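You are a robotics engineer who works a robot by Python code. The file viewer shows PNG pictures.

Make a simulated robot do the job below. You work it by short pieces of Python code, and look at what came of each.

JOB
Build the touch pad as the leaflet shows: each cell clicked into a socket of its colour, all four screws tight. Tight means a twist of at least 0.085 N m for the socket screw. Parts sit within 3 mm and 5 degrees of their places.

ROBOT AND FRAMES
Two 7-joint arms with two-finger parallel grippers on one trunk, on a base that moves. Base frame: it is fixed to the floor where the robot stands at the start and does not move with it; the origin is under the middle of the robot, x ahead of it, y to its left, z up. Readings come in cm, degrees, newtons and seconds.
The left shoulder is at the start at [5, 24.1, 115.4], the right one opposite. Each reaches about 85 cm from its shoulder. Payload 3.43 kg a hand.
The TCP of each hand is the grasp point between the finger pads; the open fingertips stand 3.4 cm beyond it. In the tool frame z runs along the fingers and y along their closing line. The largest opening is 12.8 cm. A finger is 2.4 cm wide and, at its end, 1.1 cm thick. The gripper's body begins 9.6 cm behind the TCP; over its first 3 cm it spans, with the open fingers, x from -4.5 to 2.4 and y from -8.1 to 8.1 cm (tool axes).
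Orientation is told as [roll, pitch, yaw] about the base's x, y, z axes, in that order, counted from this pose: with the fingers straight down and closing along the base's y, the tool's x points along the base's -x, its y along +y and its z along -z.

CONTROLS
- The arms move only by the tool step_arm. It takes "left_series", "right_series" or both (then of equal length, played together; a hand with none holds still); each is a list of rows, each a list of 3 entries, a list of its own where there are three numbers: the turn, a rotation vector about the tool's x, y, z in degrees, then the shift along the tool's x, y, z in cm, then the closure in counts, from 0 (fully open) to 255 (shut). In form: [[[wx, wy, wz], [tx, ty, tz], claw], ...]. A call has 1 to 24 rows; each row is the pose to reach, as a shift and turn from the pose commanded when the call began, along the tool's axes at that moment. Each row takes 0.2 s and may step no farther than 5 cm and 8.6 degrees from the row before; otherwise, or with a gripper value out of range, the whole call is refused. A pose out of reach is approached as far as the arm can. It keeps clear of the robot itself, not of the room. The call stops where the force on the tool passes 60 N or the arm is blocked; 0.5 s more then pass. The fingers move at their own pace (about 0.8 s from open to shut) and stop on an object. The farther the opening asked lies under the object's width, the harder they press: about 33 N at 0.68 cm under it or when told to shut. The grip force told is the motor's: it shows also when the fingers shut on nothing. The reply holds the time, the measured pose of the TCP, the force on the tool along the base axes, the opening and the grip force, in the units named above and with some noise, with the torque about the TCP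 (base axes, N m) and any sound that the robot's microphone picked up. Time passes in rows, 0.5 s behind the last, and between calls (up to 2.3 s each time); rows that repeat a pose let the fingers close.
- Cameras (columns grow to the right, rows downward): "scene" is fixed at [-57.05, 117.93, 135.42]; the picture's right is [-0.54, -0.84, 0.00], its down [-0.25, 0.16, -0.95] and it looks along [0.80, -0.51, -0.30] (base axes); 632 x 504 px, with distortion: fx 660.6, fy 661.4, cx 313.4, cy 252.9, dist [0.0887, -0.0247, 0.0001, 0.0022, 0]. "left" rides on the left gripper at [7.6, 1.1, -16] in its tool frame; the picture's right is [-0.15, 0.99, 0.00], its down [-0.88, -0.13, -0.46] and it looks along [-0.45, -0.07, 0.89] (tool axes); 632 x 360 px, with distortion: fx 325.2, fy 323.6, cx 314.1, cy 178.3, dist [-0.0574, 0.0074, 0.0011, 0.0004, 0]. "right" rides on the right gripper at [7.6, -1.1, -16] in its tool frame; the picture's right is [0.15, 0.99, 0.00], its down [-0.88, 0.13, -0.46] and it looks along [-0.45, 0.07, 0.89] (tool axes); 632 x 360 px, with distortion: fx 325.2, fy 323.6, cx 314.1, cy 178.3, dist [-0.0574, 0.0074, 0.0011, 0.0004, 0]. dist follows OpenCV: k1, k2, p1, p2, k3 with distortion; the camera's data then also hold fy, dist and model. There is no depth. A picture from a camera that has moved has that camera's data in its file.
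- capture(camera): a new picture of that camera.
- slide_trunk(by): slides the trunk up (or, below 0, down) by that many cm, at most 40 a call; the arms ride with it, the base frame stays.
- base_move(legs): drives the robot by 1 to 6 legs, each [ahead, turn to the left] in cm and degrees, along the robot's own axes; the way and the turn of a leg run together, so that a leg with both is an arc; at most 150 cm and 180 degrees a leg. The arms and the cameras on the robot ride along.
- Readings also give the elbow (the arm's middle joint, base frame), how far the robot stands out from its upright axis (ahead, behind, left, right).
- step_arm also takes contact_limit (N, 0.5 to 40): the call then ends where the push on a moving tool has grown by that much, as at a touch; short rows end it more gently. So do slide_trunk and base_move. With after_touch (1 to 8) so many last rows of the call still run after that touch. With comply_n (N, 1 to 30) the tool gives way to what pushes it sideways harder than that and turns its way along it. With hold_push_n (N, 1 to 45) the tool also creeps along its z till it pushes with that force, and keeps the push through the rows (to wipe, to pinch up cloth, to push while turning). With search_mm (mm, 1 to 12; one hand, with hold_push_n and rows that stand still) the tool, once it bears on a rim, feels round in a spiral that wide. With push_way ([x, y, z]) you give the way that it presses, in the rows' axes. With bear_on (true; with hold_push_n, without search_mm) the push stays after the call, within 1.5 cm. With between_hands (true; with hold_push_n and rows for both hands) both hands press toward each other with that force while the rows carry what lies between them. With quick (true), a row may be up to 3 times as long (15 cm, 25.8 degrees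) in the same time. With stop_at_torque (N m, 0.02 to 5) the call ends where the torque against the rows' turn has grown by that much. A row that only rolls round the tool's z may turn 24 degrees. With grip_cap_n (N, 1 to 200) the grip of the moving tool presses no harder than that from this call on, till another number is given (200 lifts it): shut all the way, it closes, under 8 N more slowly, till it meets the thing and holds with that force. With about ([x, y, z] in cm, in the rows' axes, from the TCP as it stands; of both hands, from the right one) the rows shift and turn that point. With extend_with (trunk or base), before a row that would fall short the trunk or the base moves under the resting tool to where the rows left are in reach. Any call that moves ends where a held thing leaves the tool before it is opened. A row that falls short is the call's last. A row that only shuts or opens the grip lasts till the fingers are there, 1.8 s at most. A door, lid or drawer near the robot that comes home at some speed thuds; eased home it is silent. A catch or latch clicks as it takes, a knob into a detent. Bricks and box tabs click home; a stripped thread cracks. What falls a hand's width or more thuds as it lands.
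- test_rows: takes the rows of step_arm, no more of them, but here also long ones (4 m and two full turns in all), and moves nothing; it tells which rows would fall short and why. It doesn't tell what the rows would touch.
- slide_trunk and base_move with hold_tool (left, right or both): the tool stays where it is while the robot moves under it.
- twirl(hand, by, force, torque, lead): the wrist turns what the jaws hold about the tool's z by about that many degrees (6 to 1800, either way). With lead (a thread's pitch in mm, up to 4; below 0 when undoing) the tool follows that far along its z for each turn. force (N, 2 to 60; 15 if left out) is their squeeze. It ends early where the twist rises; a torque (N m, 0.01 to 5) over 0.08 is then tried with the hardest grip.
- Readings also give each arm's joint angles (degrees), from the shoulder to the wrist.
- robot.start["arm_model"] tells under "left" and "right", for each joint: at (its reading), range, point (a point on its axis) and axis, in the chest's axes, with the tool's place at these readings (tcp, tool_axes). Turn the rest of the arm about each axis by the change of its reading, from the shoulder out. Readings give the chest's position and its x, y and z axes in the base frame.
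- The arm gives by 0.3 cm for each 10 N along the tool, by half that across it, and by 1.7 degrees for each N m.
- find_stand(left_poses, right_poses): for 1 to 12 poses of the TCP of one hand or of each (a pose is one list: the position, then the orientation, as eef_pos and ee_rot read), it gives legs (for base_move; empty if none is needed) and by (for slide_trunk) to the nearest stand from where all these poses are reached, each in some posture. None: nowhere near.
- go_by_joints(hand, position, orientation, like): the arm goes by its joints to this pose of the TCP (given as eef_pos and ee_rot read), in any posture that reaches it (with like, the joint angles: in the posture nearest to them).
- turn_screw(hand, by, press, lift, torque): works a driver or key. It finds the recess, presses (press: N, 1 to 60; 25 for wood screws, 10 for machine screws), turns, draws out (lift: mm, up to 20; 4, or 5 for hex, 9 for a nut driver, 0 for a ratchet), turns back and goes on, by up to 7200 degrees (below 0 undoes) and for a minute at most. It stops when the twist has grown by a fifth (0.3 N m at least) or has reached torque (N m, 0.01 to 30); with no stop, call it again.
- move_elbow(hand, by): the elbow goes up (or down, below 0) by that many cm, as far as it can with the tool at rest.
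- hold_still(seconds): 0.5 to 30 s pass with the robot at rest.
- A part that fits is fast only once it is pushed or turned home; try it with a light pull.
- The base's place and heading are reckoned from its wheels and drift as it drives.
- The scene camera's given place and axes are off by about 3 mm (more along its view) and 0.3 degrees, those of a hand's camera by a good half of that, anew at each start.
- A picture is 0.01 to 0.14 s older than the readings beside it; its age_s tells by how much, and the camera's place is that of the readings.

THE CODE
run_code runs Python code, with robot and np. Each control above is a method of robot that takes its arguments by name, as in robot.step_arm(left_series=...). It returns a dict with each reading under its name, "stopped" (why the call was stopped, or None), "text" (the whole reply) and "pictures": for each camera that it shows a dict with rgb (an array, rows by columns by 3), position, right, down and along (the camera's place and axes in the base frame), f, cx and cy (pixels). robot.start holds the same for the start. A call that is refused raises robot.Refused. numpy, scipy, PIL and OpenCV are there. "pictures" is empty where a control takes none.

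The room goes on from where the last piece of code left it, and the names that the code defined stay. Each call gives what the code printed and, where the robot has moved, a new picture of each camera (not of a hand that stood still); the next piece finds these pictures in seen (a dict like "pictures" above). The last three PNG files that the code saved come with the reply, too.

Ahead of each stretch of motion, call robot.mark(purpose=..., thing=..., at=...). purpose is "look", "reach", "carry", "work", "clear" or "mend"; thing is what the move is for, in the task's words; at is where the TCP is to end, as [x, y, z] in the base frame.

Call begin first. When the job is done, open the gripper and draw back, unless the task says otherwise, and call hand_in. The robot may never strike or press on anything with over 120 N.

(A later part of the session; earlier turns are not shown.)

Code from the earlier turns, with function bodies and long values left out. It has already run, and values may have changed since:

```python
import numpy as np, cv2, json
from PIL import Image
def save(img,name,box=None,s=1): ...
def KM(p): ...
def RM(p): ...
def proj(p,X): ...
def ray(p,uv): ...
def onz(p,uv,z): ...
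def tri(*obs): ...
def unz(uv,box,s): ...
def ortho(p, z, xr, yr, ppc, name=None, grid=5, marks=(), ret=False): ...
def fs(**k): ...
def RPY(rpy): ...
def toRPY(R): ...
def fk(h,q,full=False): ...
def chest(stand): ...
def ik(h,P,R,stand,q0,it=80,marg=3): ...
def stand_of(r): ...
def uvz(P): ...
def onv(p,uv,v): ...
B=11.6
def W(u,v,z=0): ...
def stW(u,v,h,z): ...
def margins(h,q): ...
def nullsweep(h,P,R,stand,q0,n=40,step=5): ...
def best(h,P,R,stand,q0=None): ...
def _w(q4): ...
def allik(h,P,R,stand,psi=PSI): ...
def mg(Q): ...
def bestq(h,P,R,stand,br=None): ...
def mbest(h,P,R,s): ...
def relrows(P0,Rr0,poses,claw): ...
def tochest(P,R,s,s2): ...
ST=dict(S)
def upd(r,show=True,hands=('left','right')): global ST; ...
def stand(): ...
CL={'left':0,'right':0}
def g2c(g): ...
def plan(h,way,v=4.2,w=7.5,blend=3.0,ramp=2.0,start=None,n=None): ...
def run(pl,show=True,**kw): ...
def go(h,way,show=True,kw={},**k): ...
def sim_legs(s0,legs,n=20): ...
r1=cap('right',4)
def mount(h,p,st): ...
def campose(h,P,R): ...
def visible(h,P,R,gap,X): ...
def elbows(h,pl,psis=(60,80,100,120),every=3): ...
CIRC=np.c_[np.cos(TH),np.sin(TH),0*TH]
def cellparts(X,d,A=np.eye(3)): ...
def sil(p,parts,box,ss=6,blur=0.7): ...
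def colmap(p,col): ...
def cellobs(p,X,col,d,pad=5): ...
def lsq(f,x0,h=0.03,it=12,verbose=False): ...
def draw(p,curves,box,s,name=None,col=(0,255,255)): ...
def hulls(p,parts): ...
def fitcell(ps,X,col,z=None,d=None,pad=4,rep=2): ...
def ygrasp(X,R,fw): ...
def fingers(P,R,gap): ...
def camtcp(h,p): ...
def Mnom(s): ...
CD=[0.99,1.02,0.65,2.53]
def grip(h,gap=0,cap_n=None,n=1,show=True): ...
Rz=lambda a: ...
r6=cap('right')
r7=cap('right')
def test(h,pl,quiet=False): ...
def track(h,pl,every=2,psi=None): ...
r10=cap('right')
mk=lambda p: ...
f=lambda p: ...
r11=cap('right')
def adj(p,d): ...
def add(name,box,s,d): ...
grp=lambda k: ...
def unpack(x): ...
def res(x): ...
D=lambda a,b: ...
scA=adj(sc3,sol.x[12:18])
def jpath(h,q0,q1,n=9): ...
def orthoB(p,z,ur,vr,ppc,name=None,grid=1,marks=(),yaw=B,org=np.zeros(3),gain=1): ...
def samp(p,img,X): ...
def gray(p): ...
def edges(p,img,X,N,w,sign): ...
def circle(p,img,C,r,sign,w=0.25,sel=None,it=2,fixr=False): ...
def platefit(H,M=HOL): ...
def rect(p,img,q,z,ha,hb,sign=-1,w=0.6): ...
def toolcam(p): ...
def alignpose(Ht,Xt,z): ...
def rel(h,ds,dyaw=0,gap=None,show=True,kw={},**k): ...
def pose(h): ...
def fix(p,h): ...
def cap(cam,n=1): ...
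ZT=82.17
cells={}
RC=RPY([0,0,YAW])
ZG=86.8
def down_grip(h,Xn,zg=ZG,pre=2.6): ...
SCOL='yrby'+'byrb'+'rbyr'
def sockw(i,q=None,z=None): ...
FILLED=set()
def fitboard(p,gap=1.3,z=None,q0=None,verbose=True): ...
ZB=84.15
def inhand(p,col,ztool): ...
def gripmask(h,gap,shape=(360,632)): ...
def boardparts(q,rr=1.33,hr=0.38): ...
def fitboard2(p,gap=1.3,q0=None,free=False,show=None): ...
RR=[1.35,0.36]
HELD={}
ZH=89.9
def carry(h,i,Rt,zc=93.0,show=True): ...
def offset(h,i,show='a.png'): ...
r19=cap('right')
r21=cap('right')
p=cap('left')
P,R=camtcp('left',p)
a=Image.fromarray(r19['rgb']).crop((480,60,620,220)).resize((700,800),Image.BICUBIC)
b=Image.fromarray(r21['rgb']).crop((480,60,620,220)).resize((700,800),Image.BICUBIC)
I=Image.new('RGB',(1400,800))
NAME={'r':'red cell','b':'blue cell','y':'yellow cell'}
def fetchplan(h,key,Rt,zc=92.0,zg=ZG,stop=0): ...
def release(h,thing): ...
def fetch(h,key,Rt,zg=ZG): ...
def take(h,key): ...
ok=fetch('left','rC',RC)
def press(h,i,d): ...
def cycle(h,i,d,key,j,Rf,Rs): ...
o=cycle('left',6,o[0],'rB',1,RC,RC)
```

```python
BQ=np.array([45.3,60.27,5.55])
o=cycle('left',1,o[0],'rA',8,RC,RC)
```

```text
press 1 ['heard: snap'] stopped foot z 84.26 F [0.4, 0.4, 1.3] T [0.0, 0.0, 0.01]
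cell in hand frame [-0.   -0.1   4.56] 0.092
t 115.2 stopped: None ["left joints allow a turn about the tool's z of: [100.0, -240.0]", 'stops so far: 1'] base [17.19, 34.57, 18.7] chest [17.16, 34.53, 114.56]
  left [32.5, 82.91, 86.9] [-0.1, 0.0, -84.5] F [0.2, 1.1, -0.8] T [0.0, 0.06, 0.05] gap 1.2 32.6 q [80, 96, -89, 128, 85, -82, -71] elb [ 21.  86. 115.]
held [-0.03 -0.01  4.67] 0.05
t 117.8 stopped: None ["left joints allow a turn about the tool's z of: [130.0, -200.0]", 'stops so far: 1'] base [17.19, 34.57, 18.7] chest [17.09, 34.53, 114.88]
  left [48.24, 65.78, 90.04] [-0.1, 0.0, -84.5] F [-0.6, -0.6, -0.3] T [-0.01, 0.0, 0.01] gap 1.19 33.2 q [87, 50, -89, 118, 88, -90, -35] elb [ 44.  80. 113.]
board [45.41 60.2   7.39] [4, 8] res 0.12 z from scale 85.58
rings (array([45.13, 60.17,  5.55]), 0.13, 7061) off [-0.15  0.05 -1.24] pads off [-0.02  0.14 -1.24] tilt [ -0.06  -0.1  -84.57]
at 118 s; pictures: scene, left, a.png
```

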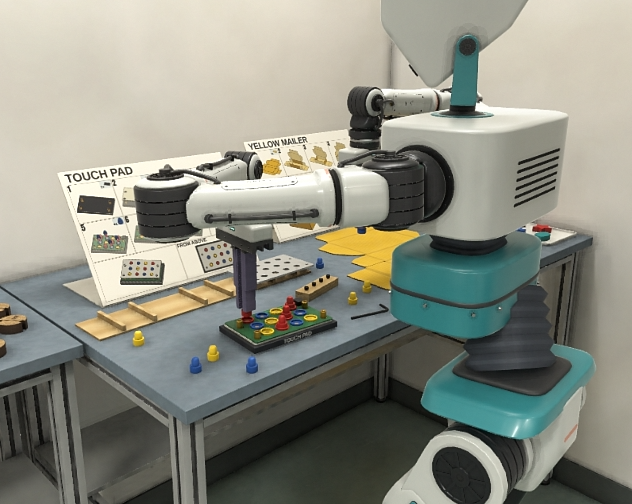

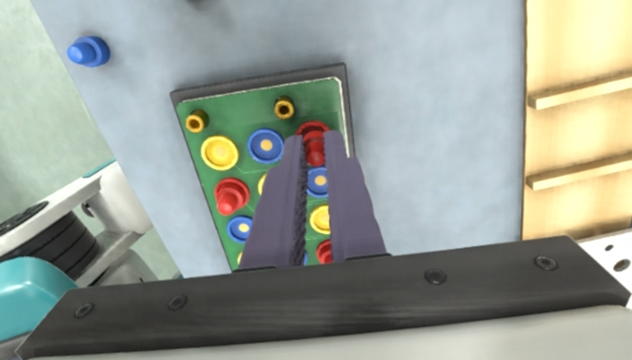

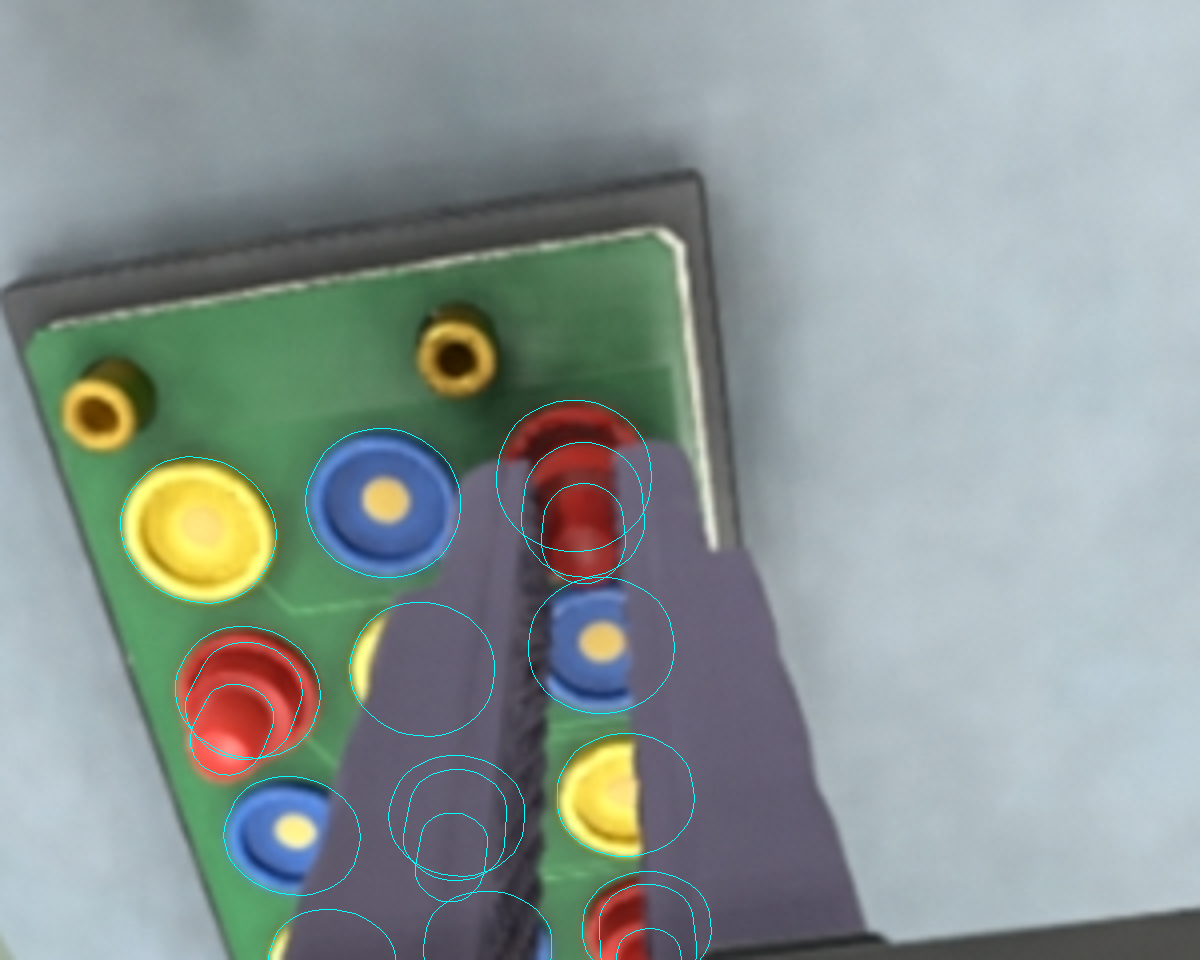

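```python
def cellparts(X,d,A=np.eye(3)):
    rb,hb,rd,H=d; k=0.5
    a=np.r_[CIRC*rb,CIRC*rb+[0,0,hb]]
    b=np.concatenate([CIRC*rd+[0,0,hb]]+[CIRC*(rd-k+k*np.cos(t))+[0,0,H-k+k*np.sin(t)] for t in np.linspace(0,np.pi/2,6)])
    return [a@A.T+X,b@A.T+X]
def offset(h,i,show='a.png'):
    p=cap(h); P,R=camtcp(h,p); a=fitboard2(p); a=fitboard2(p,q0=a[0])
    FILLED.add(i); q2,idx=fitboard(p,q0=a[0],verbose=False); FILLED.discard(i)
    X=P+R@HELD[h]; o1=Rz(-B)@(sockw(i,a[0])-X); o2=None if q2 is None else Rz(-B)@(sockw(i,q2)-X)
    print('rings',a,'off',o1,'pads',idx,o2,'tilt',toRPY(R))
    if show: draw(p,hulls(p,boardparts(a[0],*RR))+hulls(p,cellparts(X,CD)),(170,20,470,260),3.5,show)
    return o1,o2
def carryplan(h,i,Rt,zc=93.0):
    P,R=pose(h); PT_=sockw(i)-Rt@HELD[h]; PT_[2]=ZH-0.1
    d=PT_-P; d[2]=0; d/=np.linalg.norm(d)
    way=[(np.r_[P[:2],zc-1.5]+d*0.3,R),(np.r_[P[:2],zc]+d*2.5,R)] if P[2]<zc else []
    return plan(h,way+[(np.r_[PT_[:2],zc]-d*1.2,Rt),(PT_,Rt)],blend=2.5,v=3.5),PT_
def swap(hf,key,hc,j,Rf=None,Rs=None,delay=2):
    """hf leaves the pad for its next cell while hc brings its cell to socket j"""
    pf,PG=fetchplan(hf,key,RC if Rf is None else Rf,zg=ZG+0.12); pc,PT_=carryplan(hc,j,RC if Rs is None else Rs)
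    if delay: st=pose(hc); pc=([st]*delay+pc[0],[CL[hc]]*delay+pc[1])
    n=max(len(pf[0]),len(pc[0])); dist=min(np.linalg.norm((pf[0][min(k,len(pf[0])-1)][0]-pc[0][min(k,len(pc[0])-1)][0])[:2]) for k in range(n)); print('rows',len(pf[0]),len(pc[0]),'least hand distance',round(dist,1))
    if dist<21: return False
    ext=lambda p:(p[0]+[p[0][-1]]*(n-len(p[0])),p[1]+[p[1][-1]]*(n-len(p[1])))
    if n<=24:
        t=robot.test_rows(**{hf+'_series':relrows(*pose(hf),*ext(pf)),hc+'_series':relrows(*pose(hc),*ext(pc))})['text']
        if 'every row is in reach' not in t: print(t); return False
    robot.mark(purpose='carry',thing=NAME[SCOL[j]],at=(PT_-[0,0,1]).tolist())
    r=run({hf:pf,hc:pc})
    return not(r['stopped'] or 'out of reach' in r['text'])
HELD['right']=inhand(fix(r10,'right'),'b',4.68)[0]; print(HELD)
ok=press('left',8,o[0])
if ok:
    release('left','red cell')
    ok=swap('left','bB','right',7,delay=0)
    if ok: o=offset('right',7)
```

```text
{'left': array([-0.03, -0.01,  4.67]), 'right': array([-0.08,  0.02,  4.68])}
press 8 ['heard: snap'] stopped foot z 84.22 F [-0.5, 0.4, 3.9] T [0.05, 0.06, -0.04]
rows 10 17 least hand distance 26.4
t 125.7 stopped: None ["left joints allow a turn about the tool's z of: [110.0, -230.0]", "right joints allow a turn about the tool's z of: [160.0, -190.0]", 'stops so far: 1'] base [17.19, 34.57, 18.7] chest [17.1, 34.49, 115.01]
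  left [38.01, 80.62, 87.06] [0.0, -0.2, -84.2] F [0.1, -0.2, 1.1] T [-0.01, -0.01, 0.03] gap 3.38 0.1 q [79, 83, -87, 123, 84, -84, -63] elb [ 27.  86. 114.]
  right [45.73, 55.23, 89.95] [0.4, 0.2, -84.5] F [0.7, -0.1, 0.2] T [-0.02, 0.01, 0.01] gap 1.21 33.2 q [98, -6, -100, 93, -83, 78, 21] elb [ 61.  16. 119.]
rings (array([45.22, 60.41,  5.55]), 0.09, 22889) off [-0.06  0.14 -0.95] pads [2, 9] [-0.05  0.14 -0.95] tilt [  0.4    0.22 -84.42]
at 126 s; pictures: scene, right, left, a.png
```

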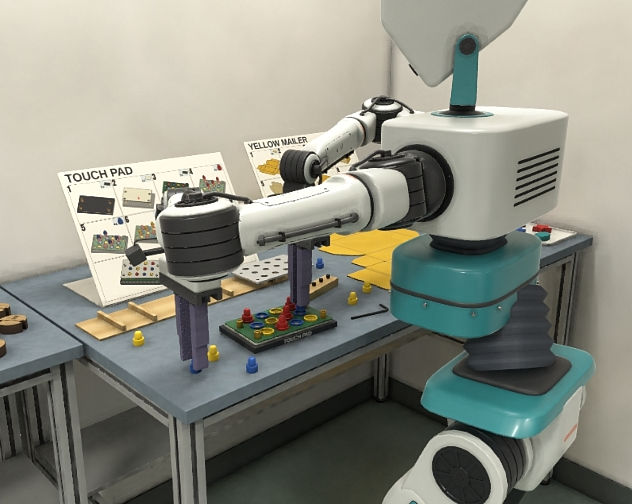

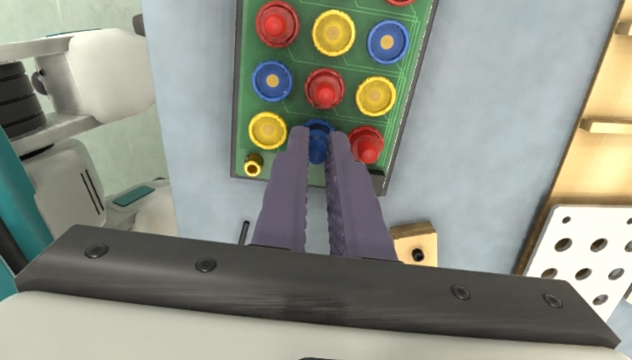

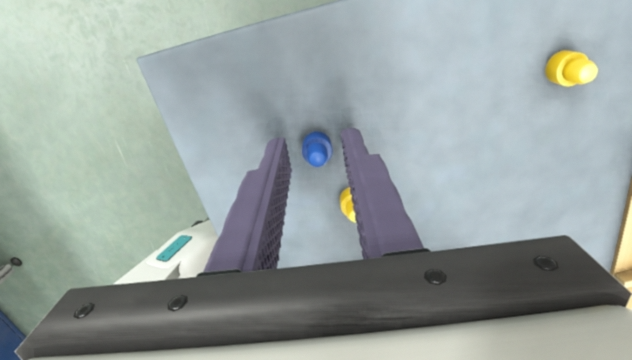

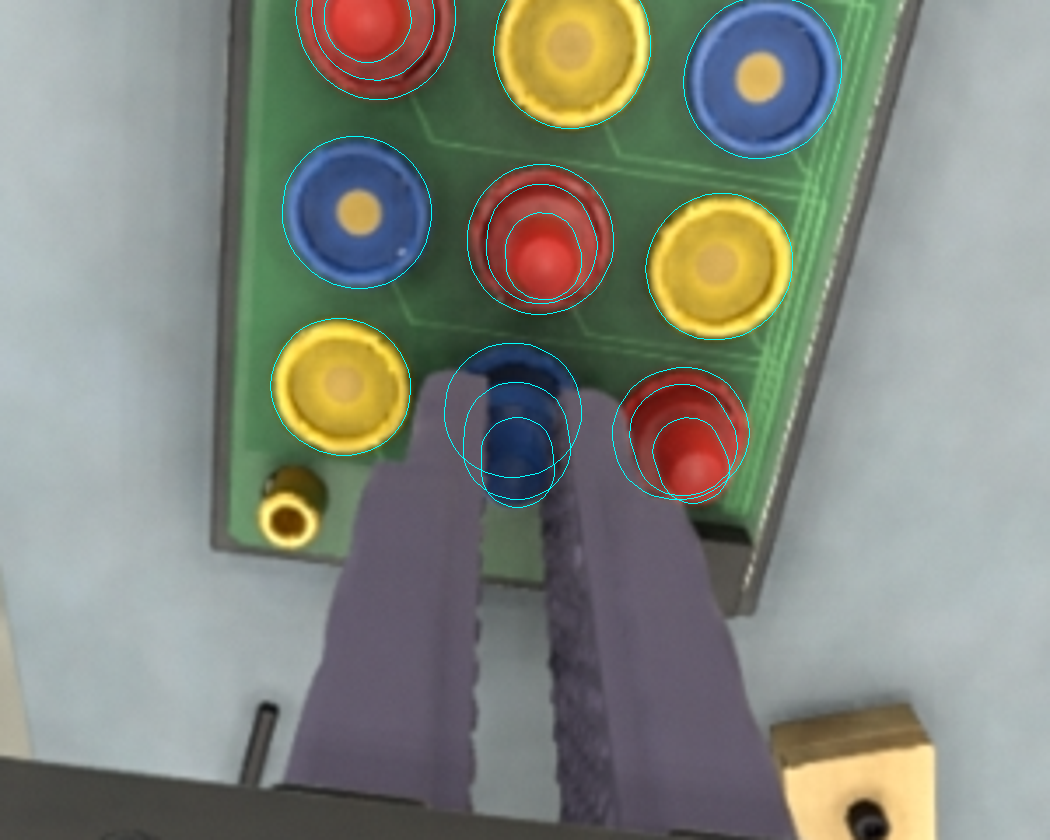

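```python
ok=press('right',7,o[0])
Rr={k:fix(v,'right') for k,v in dict(r1=r1,r6=r6,r7=r7,r11=r11).items()}
yC,e1=fitcell([Rr['r11']],[48.3,40.4,ZT],'y',ZT); yD,e2=fitcell([Rr['r11']],[52.3,33.4,ZT],'y',ZT); print(yC,e1,yD,e2)
for k in('r1','r6','r7'):
    a=fitcell([Rr[k]],[49,40,ZT],'y',ZT); b=fitcell([Rr[k]],[72.3,33.2,ZT],'b',ZT); print(k,a,b,b[0]-a[0]+yC)
print(fitcell([scA],[72,33.2,ZT],'b',ZT))
if ok:
    P=pose('left')[0]; robot.mark(purpose='reach',thing='blue cell',at=[P[0],P[1],ZG])
    rel('left',[0,0,ZG-P[2]],v=0.3,ramp=0.5,show=False); ok=take('left','bB')
```

```text
press 7 ['heard: snap'] stopped foot z 84.24 F [1.4, 1.2, 0.6] T [0.02, 0.01, 0.02]
[48.74 40.01 82.17] 0.07 [52.91 33.13 82.17] 0.087
r1 (array([49.12, 40.07, 82.17]), 0.077) (array([72.83, 33.36, 82.17]), 0.043) [72.45 33.31 82.17]
r6 (array([49.17, 39.85, 82.17]), 0.15) (array([72.49, 33.22, 82.17]), 0.098) [72.05 33.38 82.17]
r7 (array([49.2 , 39.99, 82.17]), 0.149) (array([72.57, 33.36, 82.17]), 0.093) [72.11 33.38 82.17]
(array([72.13, 33.33, 82.17]), 0.063)
cell in hand frame [-0.19  0.08  4.64] 0.113
t 129.6 stopped: None ["left joints allow a turn about the tool's z of: [110.0, -230.0]", 'stops so far: 1'] base [17.19, 34.57, 18.7] chest [17.11, 34.5, 115.01]
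  left [37.92, 80.77, 86.9] [0.0, -0.2, -84.2] F [-0.5, -0.7, 1.0] T [0.01, -0.04, 0.02] gap 1.23 32.8 q [79, 83, -88, 123, 84, -84, -63] elb [ 27.  86. 114.]
held [-0.23 -0.01  4.69] 0.07
at 130 s; pictures: scene, right, left
```

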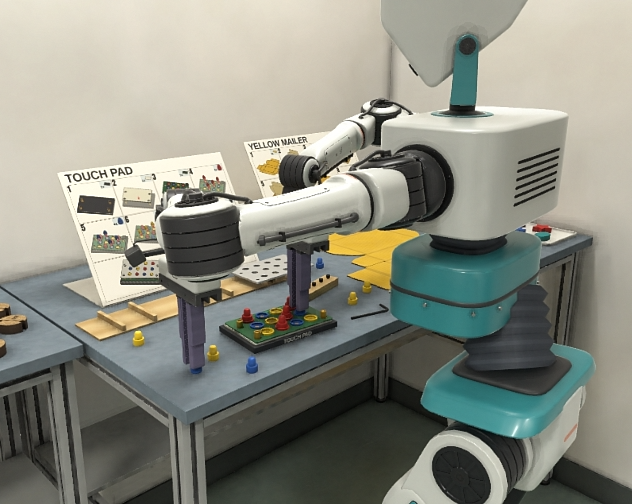

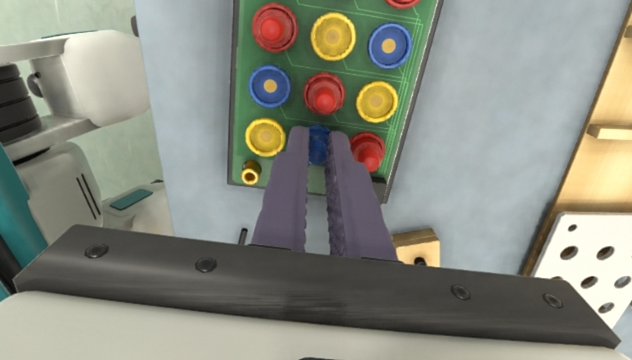

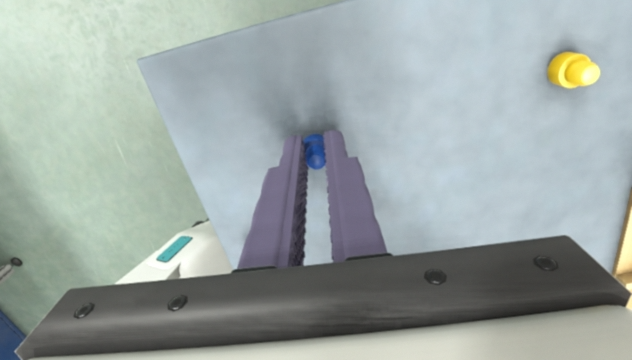

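```python
cells.update({'bC':np.array([72.2,33.35,ZT]),'yC':yC,'yD':yD})
def fetchplan(h,key,Rt,zc=92.0,zg=ZG,stop=0):
    P,R=pose(h); zg=ZG+0.03; PG=np.r_[cells[key][:2],zg+stop]; d=PG-P; d[2]=0; d/=np.linalg.norm(d)
    return plan(h,[(np.r_[P[:2],zc-0.6],R,None),(np.r_[P[:2],zc+0.5]+d*2.5,R,3.4),(np.r_[PG[:2],zc]-d*1.5,Rt,3.4),(np.r_[PG[:2],max(zg+3,zg+stop+0.5)],Rt,3.4),(PG,Rt,3.4)],blend=2,v=3.5),PG
release('right','blue cell')
ok=swap('right','bC','left',9,delay=3)
if ok: o=offset('left',9)
```

```text
rows 14 14 least hand distance 26.5
t 133.7 stopped: None ["left joints allow a turn about the tool's z of: [140.0, -200.0]", "right joints allow a turn about the tool's z of: [200.0, -140.0]", 'stops so far: 1'] base [17.19, 34.57, 18.7] chest [17.02, 34.44, 115.06]
  right [72.17, 33.24, 86.77] [-0.1, 0.1, -84.3] F [0.1, -0.4, 0.3] T [-0.02, 0.02, 0.0] gap 3.4 0.1 q [94, 35, -105, 86, -86, 78, -27] elb [ 60.  -6. 117.]
  left [48.68, 62.4, 89.74] [0.0, -0.2, -84.2] F [-0.3, -0.2, 0.2] T [0.0, 0.0, 0.02] gap 1.23 32.6 q [84, 45, -86, 118, 86, -92, -30] elb [ 46.  78. 113.]
rings (array([45.13, 60.18,  5.55]), 0.11, 14992) off [-0.13  0.13 -1.01] pads [2, 4] [-0.15  0.12 -1.01] tilt [  0.09  -0.26 -84.18]
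at 134 s; pictures: scene, right, left, a.png
```

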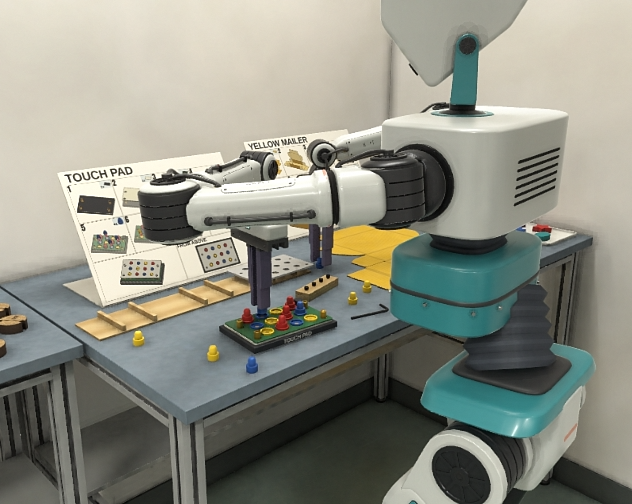

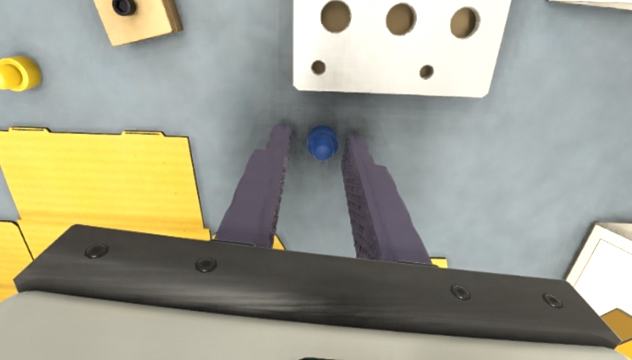

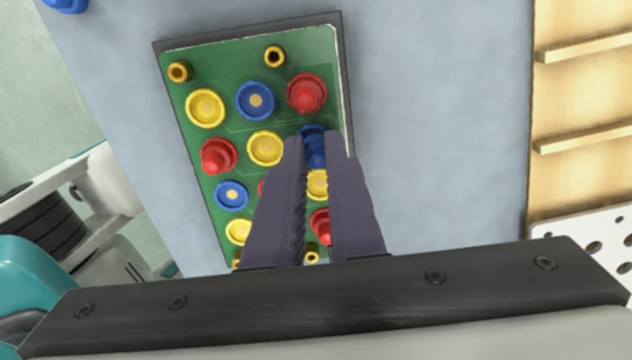

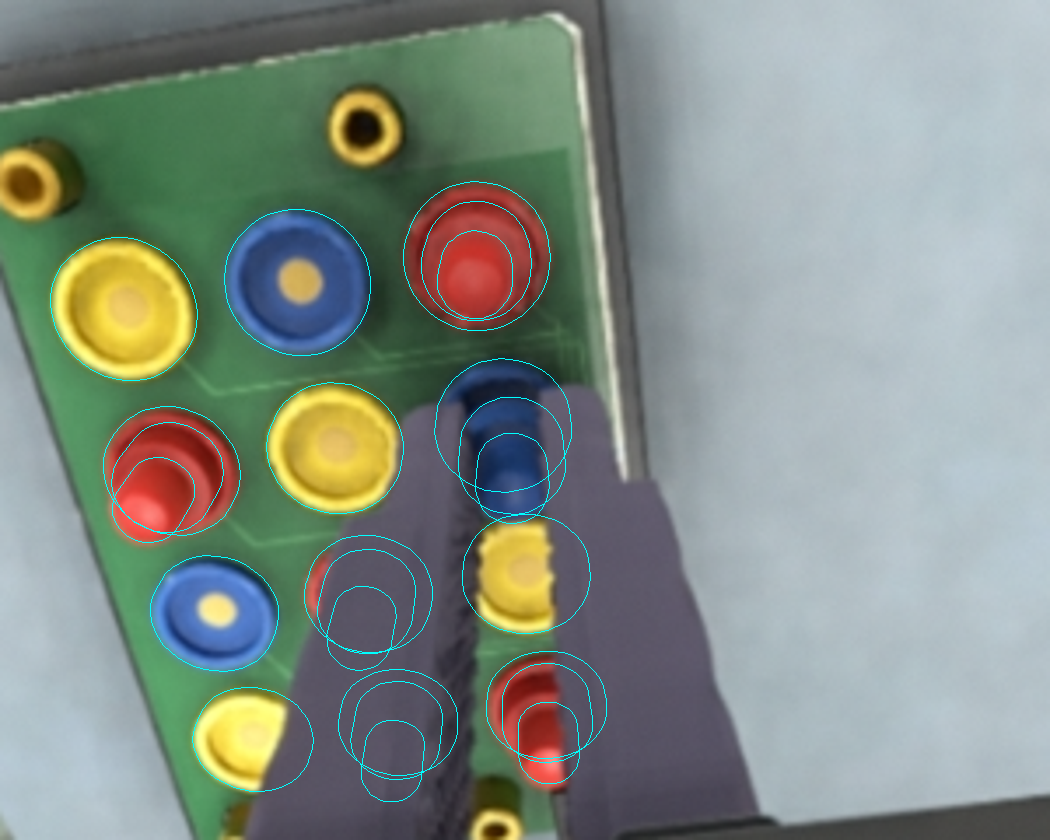

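```python
rGrey0=cap('right')
ok=press('left',9,o[0])
if ok:
    robot.mark(purpose='reach',thing='blue cell',at=pose('right')[0].tolist())
    ok=take('right','bC'); rGrey1=cap('right')
if ok:
    release('left','blue cell')
    ok=fetch('left','bA',RC)
if ok:
    r=carry('left',4,RC); o=offset('left',4)
```

```text
press 9 ['heard: snap'] stopped foot z 84.21 F [-2.4, 2.9, 2.7] T [0.05, -0.05, 0.0]
cell in hand frame [0.17 0.33 4.81] 0.072
t 136.9 stopped: None ["right joints allow a turn about the tool's z of: [200.0, -140.0]", 'stops so far: 1'] base [17.19, 34.57, 18.7] chest [17.0, 34.44, 115.06]
  right [72.13, 33.27, 86.88] [0.0, 0.1, -84.3] F [-0.7, -0.4, -0.7] T [0.0, -0.04, 0.04] gap 1.24 32.7 q [94, 35, -105, 86, -86, 78, -26] elb [ 60.  -6. 116.]
held [0.22 0.02 4.71] 0.08
cell in hand frame [-0.13 -0.05  5.06] 0.105
at 141 s; pictures: scene, right, left
```

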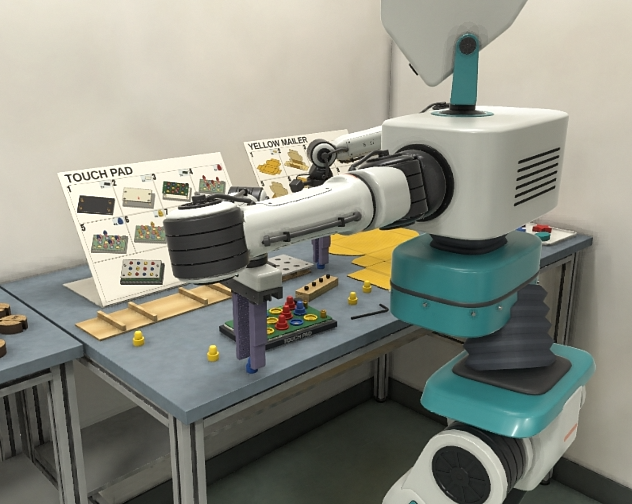

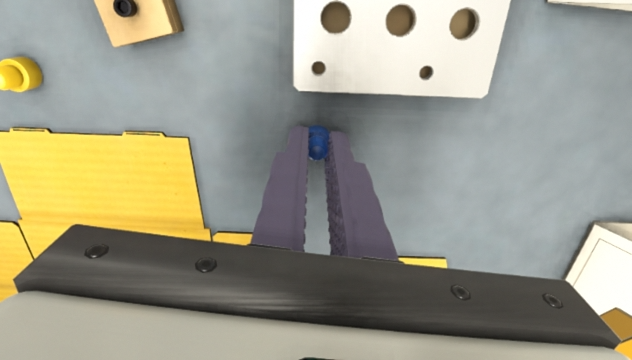

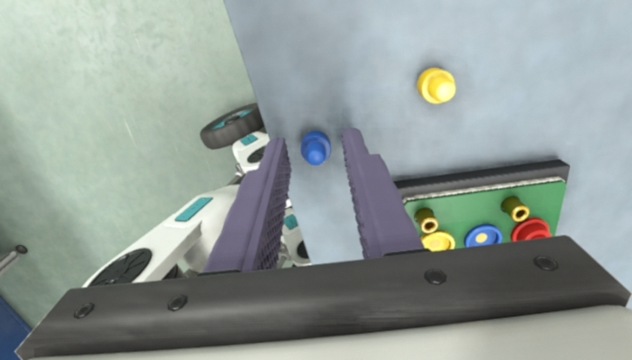

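```python
print(ST['left_eef_pos'],ST['left_joint angles'],ST['chest position'])
def settle_take(h,key):
    P=pose(h)[0]; p=cap(h); Pc,R=camtcp(h,p); X,e=fitcell([p],cells[key],key[0],ZT)
    if abs(P[2]-ZG)>0.17:
        rel(h,Rz(-B)@np.r_[X[:2]-Pc[:2],ZG-P[2]],v=0.4,ramp=0.5,show=False)
    return take(h,key)
ok=settle_take('left','bA')
if ok:
    r=carry('left',4,RC); o=offset('left',4)
```

```text
[33.13, 72.45, 87.03] [74.7, 84.8, -85.5, 141.9, 80.5, -84.6, -45.9] [17.02, 34.44, 115.06]
cell in hand frame [ 0.11 -0.02  4.5 ] 0.112
t 142.3 stopped: None ["left joints allow a turn about the tool's z of: [120.0, -210.0]", 'stops so far: 1'] base [17.19, 34.57, 18.7] chest [17.02, 34.44, 115.05]
  left [33.02, 72.27, 86.66] [0.1, 0.2, -84.6] F [0.1, 0.2, -0.1] T [0.02, -0.01, 0.03] gap 1.18 32.9 q [74, 84, -86, 142, 80, -84, -45] elb [ 27.  86. 114.]
held [ 0.13 -0.01  4.49] 0.06
t 144.3 stopped: None ["left joints allow a turn about the tool's z of: [140.0, -200.0]", 'stops so far: 1'] base [17.19, 34.57, 18.7] chest [17.14, 34.56, 115.07]
  left [44.86, 65.19, 89.6] [0.0, 0.1, -84.3] F [0.3, 0.1, -0.5] T [0.01, -0.03, 0.02] gap 1.18 33.5 q [83, 54, -85, 126, 86, -92, -31] elb [ 42.  81. 112.]
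rings (array([45.34, 60.28,  5.55]), 0.11, 6137) off [ 0.07  0.03 -1.15] pads [] None tilt [  0.08   0.11 -84.12]
at 144 s; pictures: scene, left, a.png
```

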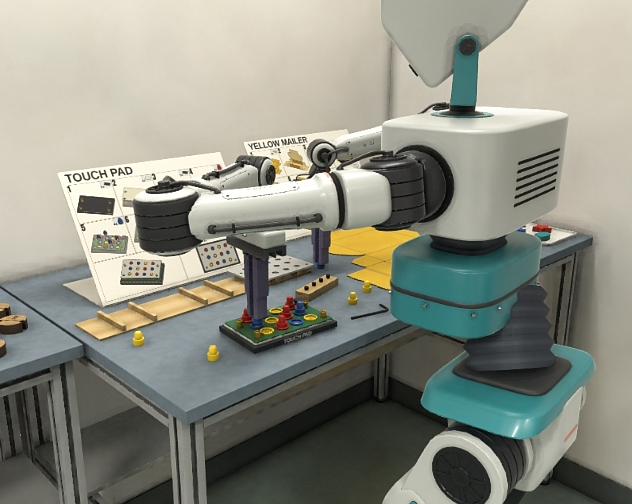

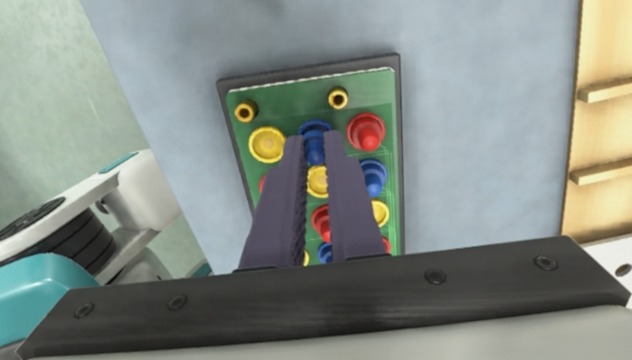

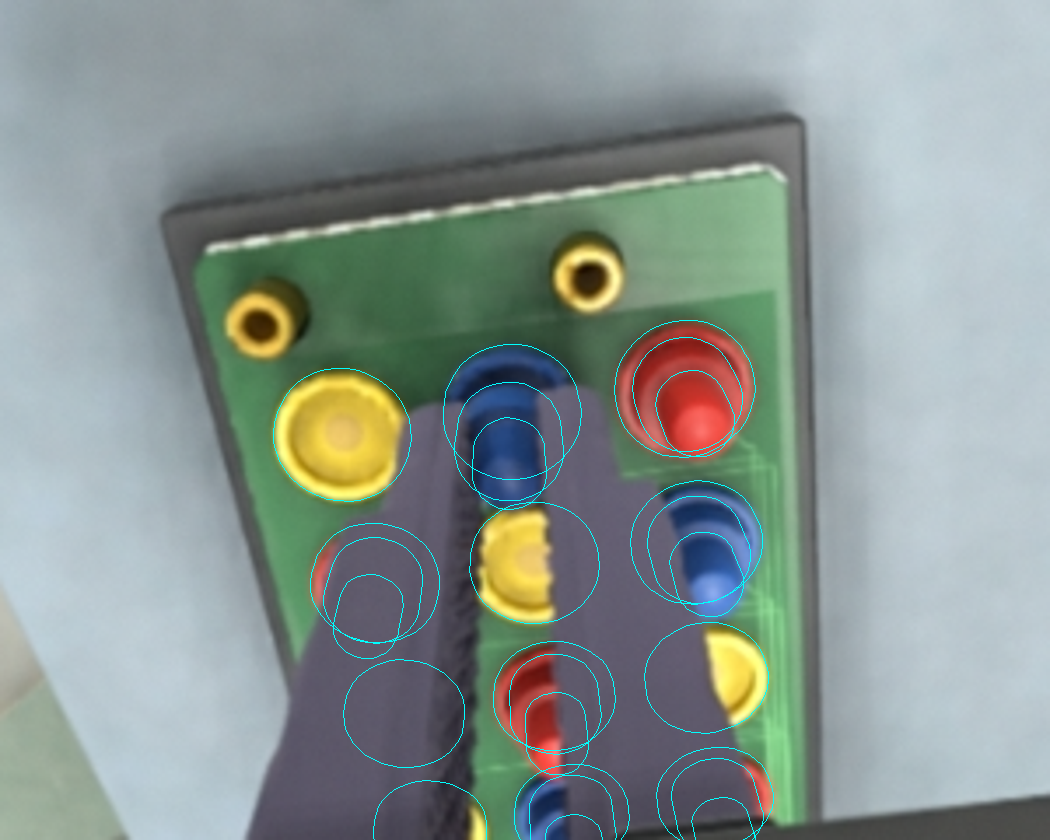

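```python
ok=press('left',4,o[0])
if ok:
    release('left','blue cell')
    ok=swap('left','yB','right',2,delay=0)
    if ok: o=offset('right',2)
```

```text
press 4 ['heard: snap'] stopped foot z 84.37 F [0.8, 0.6, 2.8] T [0.01, 0.04, -0.01]
rows 11 16 least hand distance 29.5
t 151.2 stopped: None ["left joints allow a turn about the tool's z of: [90.0, -240.0]", "right joints allow a turn about the tool's z of: [150.0, -190.0]", 'stops so far: 1'] base [17.19, 34.57, 18.7] chest [17.02, 34.48, 115.27]
  left [53.86, 85.17, 86.92] [0.0, 0.1, -84.7] F [-0.3, -0.8, -0.7] T [0.03, -0.02, 0.0] gap 3.39 0.1 q [79, 56, -83, 84, 84, -88, -75] elb [ 41.  81. 112.]
  right [42.07, 58.2, 89.79] [-0.1, 0.1, -84.3] F [0.4, -0.7, 0.2] T [-0.01, 0.0, 0.02] gap 1.24 33.2 q [97, -13, -99, 88, -82, 79, 23] elb [ 60.  20. 119.]
rings (array([45.23, 60.27,  5.55]), 0.1, 23914) off [-0.05 -0.01 -1.  ] pads [] None tilt [ -0.05   0.12 -84.42]
at 151 s; pictures: scene, right, left, a.png
```

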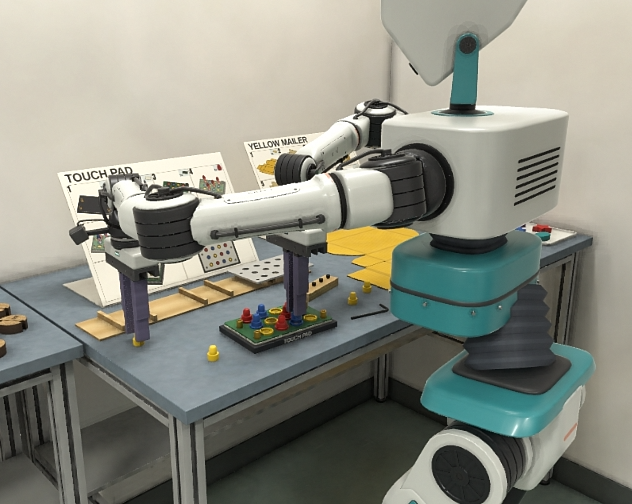

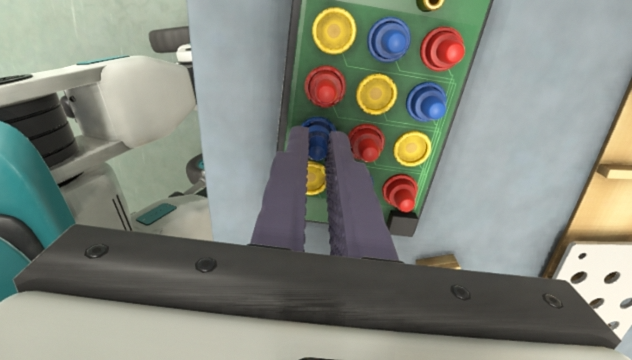

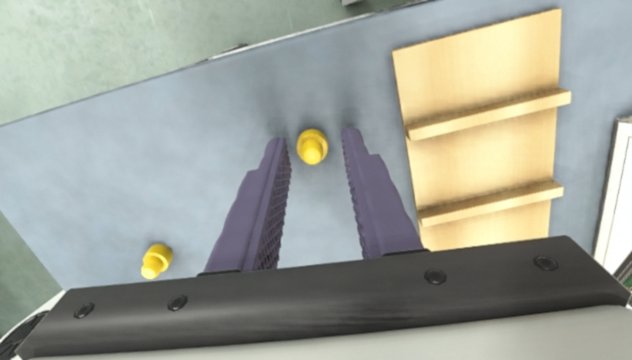

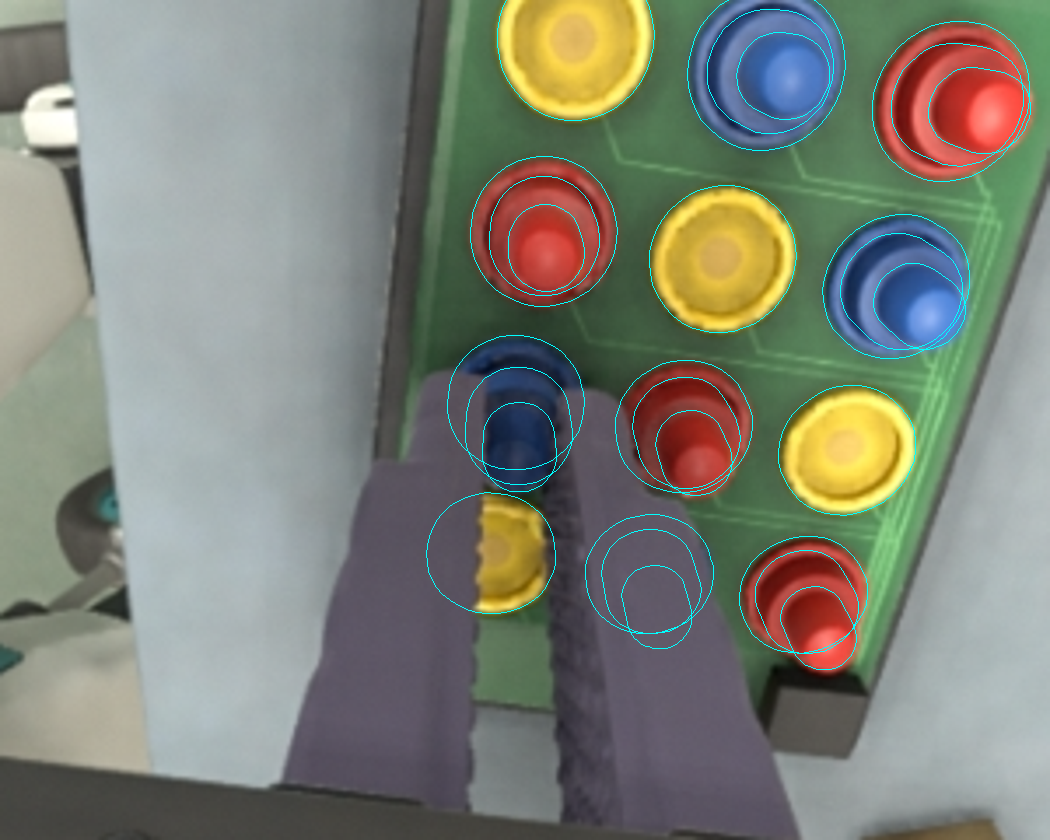

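```python
ok=press('right',2,o[0])
if ok:
    robot.mark(purpose='reach',thing='yellow cell',at=pose('left')[0].tolist()); ok=settle_take('left','yB')
if ok:
    release('right','blue cell')
    ok=swap('right','yC','left',0,delay=2)
    if ok: o=offset('left',0)
```

```text
press 2 ['heard: snap'] stopped foot z 84.16 F [-0.1, 0.2, 1.7] T [0.01, -0.09, 0.0]
cell in hand frame [ 0.12 -0.21  4.73] 0.066
t 154.3 stopped: None ["left joints allow a turn about the tool's z of: [90.0, -250.0]", 'stops so far: 1'] base [17.19, 34.57, 18.7] chest [17.05, 34.48, 115.26]
  left [53.88, 85.18, 86.93] [0.0, 0.1, -84.7] F [-0.9, -0.3, -0.4] T [0.01, 0.0, 0.01] gap 1.23 33.3 q [79, 56, -83, 84, 84, -88, -75] elb [ 41.  81. 112.]
held [ 0.12 -0.01  4.74] 0.04
rows 10 13 least hand distance 25.9
t 158.1 stopped: None ["left joints allow a turn about the tool's z of: [140.0, -200.0]", "right joints allow a turn about the tool's z of: [150.0, -190.0]", 'stops so far: 1'] base [17.19, 34.57, 18.7] chest [17.03, 34.47, 115.23]
  right [48.93, 40.02, 86.76] [-0.1, 0.0, -84.3] F [-1.0, -0.1, 0.8] T [-0.04, -0.04, -0.03] gap 3.43 0.1 q [96, 22, -105, 122, -92, 76, 22] elb [ 62.   1. 118.]
  left [41.24, 64.8, 89.87] [0.0, 0.1, -84.7] F [-0.4, -0.1, -0.2] T [0.0, 0.01, 0.03] gap 1.23 32.6 q [79, 58, -82, 133, 85, -93, -28] elb [ 40.  82. 112.]
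rings (array([45.25, 60.2 ,  5.55]), 0.11, 11015) off [-0.01  0.06 -0.9 ] pads [] None tilt [  0.08   0.04 -84.58]
at 158 s; pictures: scene, right, left, a.png
```

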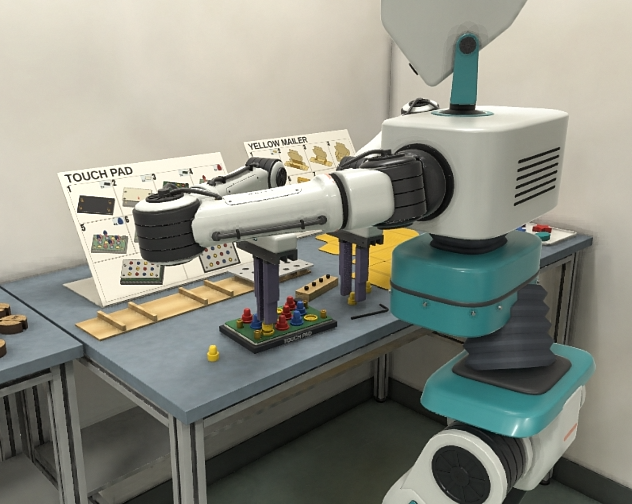

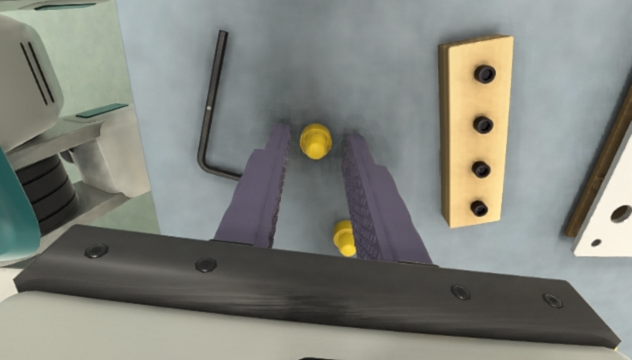

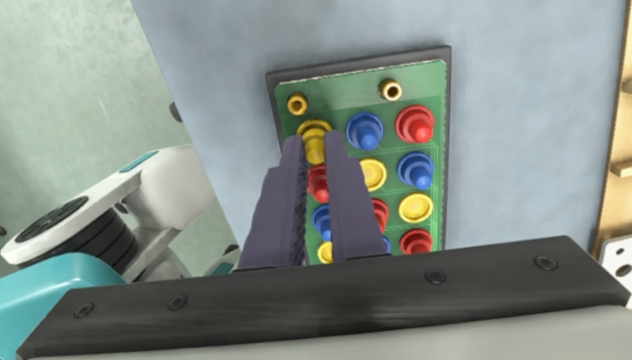

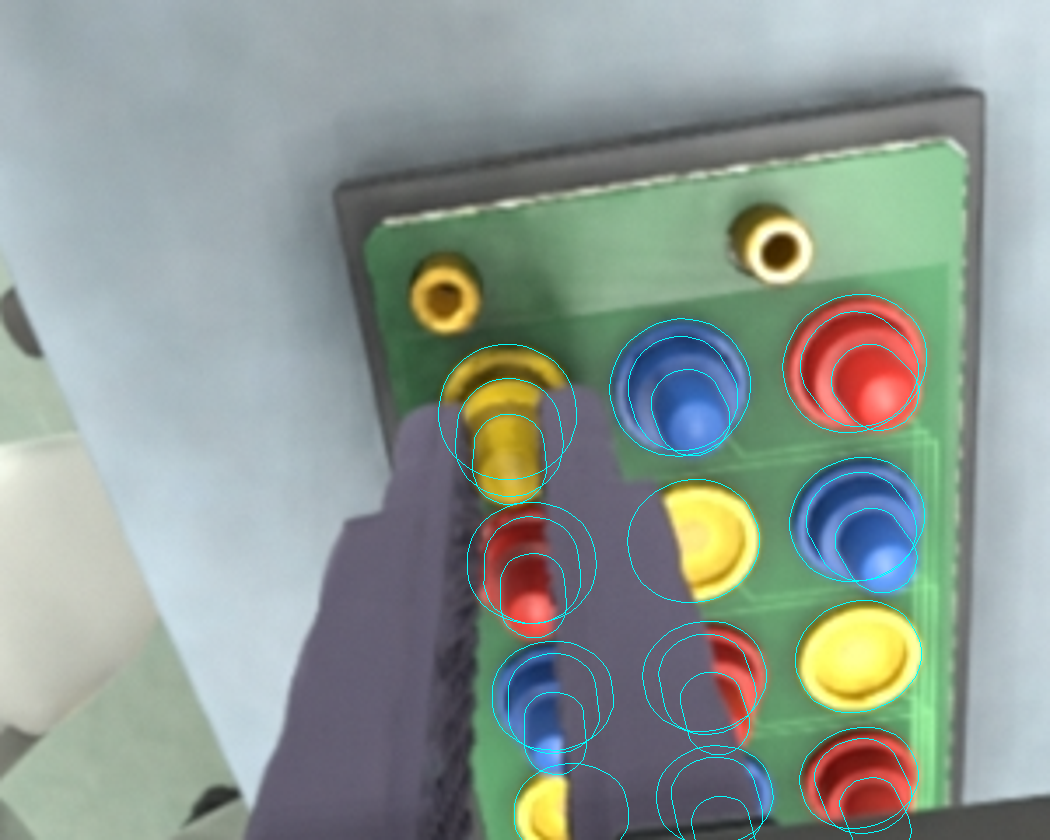

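```python
rS0=cap('right')
ok=press('left',0,o[0]+[0,0.03,0])
if ok:
    robot.mark(purpose='reach',thing='yellow cell',at=pose('right')[0].tolist()); ok=settle_take('right','yC'); rS1=cap('right')
if ok:
    release('left','yellow cell')
    ok=swap('left','yA','right',3,delay=1)
    if ok: o=offset('right',3)
```

```text
press 0 ['heard: snap'] stopped foot z 84.38 F [-0.2, -0.1, 2.3] T [0.01, 0.01, -0.02]
cell in hand frame [ 0.31 -0.14  4.64] 0.076
t 161.3 stopped: None ["right joints allow a turn about the tool's z of: [150.0, -190.0]", 'stops so far: 1'] base [17.19, 34.57, 18.7] chest [17.02, 34.47, 115.23]
  right [48.91, 40.01, 86.77] [-0.1, 0.0, -84.3] F [0.4, -0.2, -0.1] T [0.0, 0.02, -0.01] gap 1.21 33.0 q [96, 22, -105, 122, -92, 76, 22] elb [ 62.   1. 118.]
held [0.33 0.02 4.62] 0.05
rows 8 10 least hand distance 21.8
t 164.5 stopped: None ["left joints allow a turn about the tool's z of: [110.0, -220.0]", "right joints allow a turn about the tool's z of: [150.0, -190.0]", 'stops so far: 1'] base [17.19, 34.57, 18.7] chest [17.03, 34.47, 115.23]
  left [40.52, 76.21, 86.84] [-0.1, -0.1, -84.2] F [-0.7, -0.2, -0.4] T [0.0, 0.0, 0.02] gap 3.46 0.0 q [73, 75, -81, 124, 82, -86, -53] elb [ 32.  85. 112.]
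  right [42.39, 54.74, 89.74] [-0.1, 0.0, -84.3] F [0.2, -1.0, -0.7] T [-0.02, 0.01, 0.0] gap 1.21 33.1 q [97, -7, -99, 97, -84, 80, 27] elb [ 61.  17. 119.]
rings (array([45.28, 60.14,  5.55]), 0.1, 24129) off [-0.02 -0.1  -0.98] pads [] None tilt [  0.01  -0.07 -84.35]
at 165 s; pictures: scene, right, left, a.png
```

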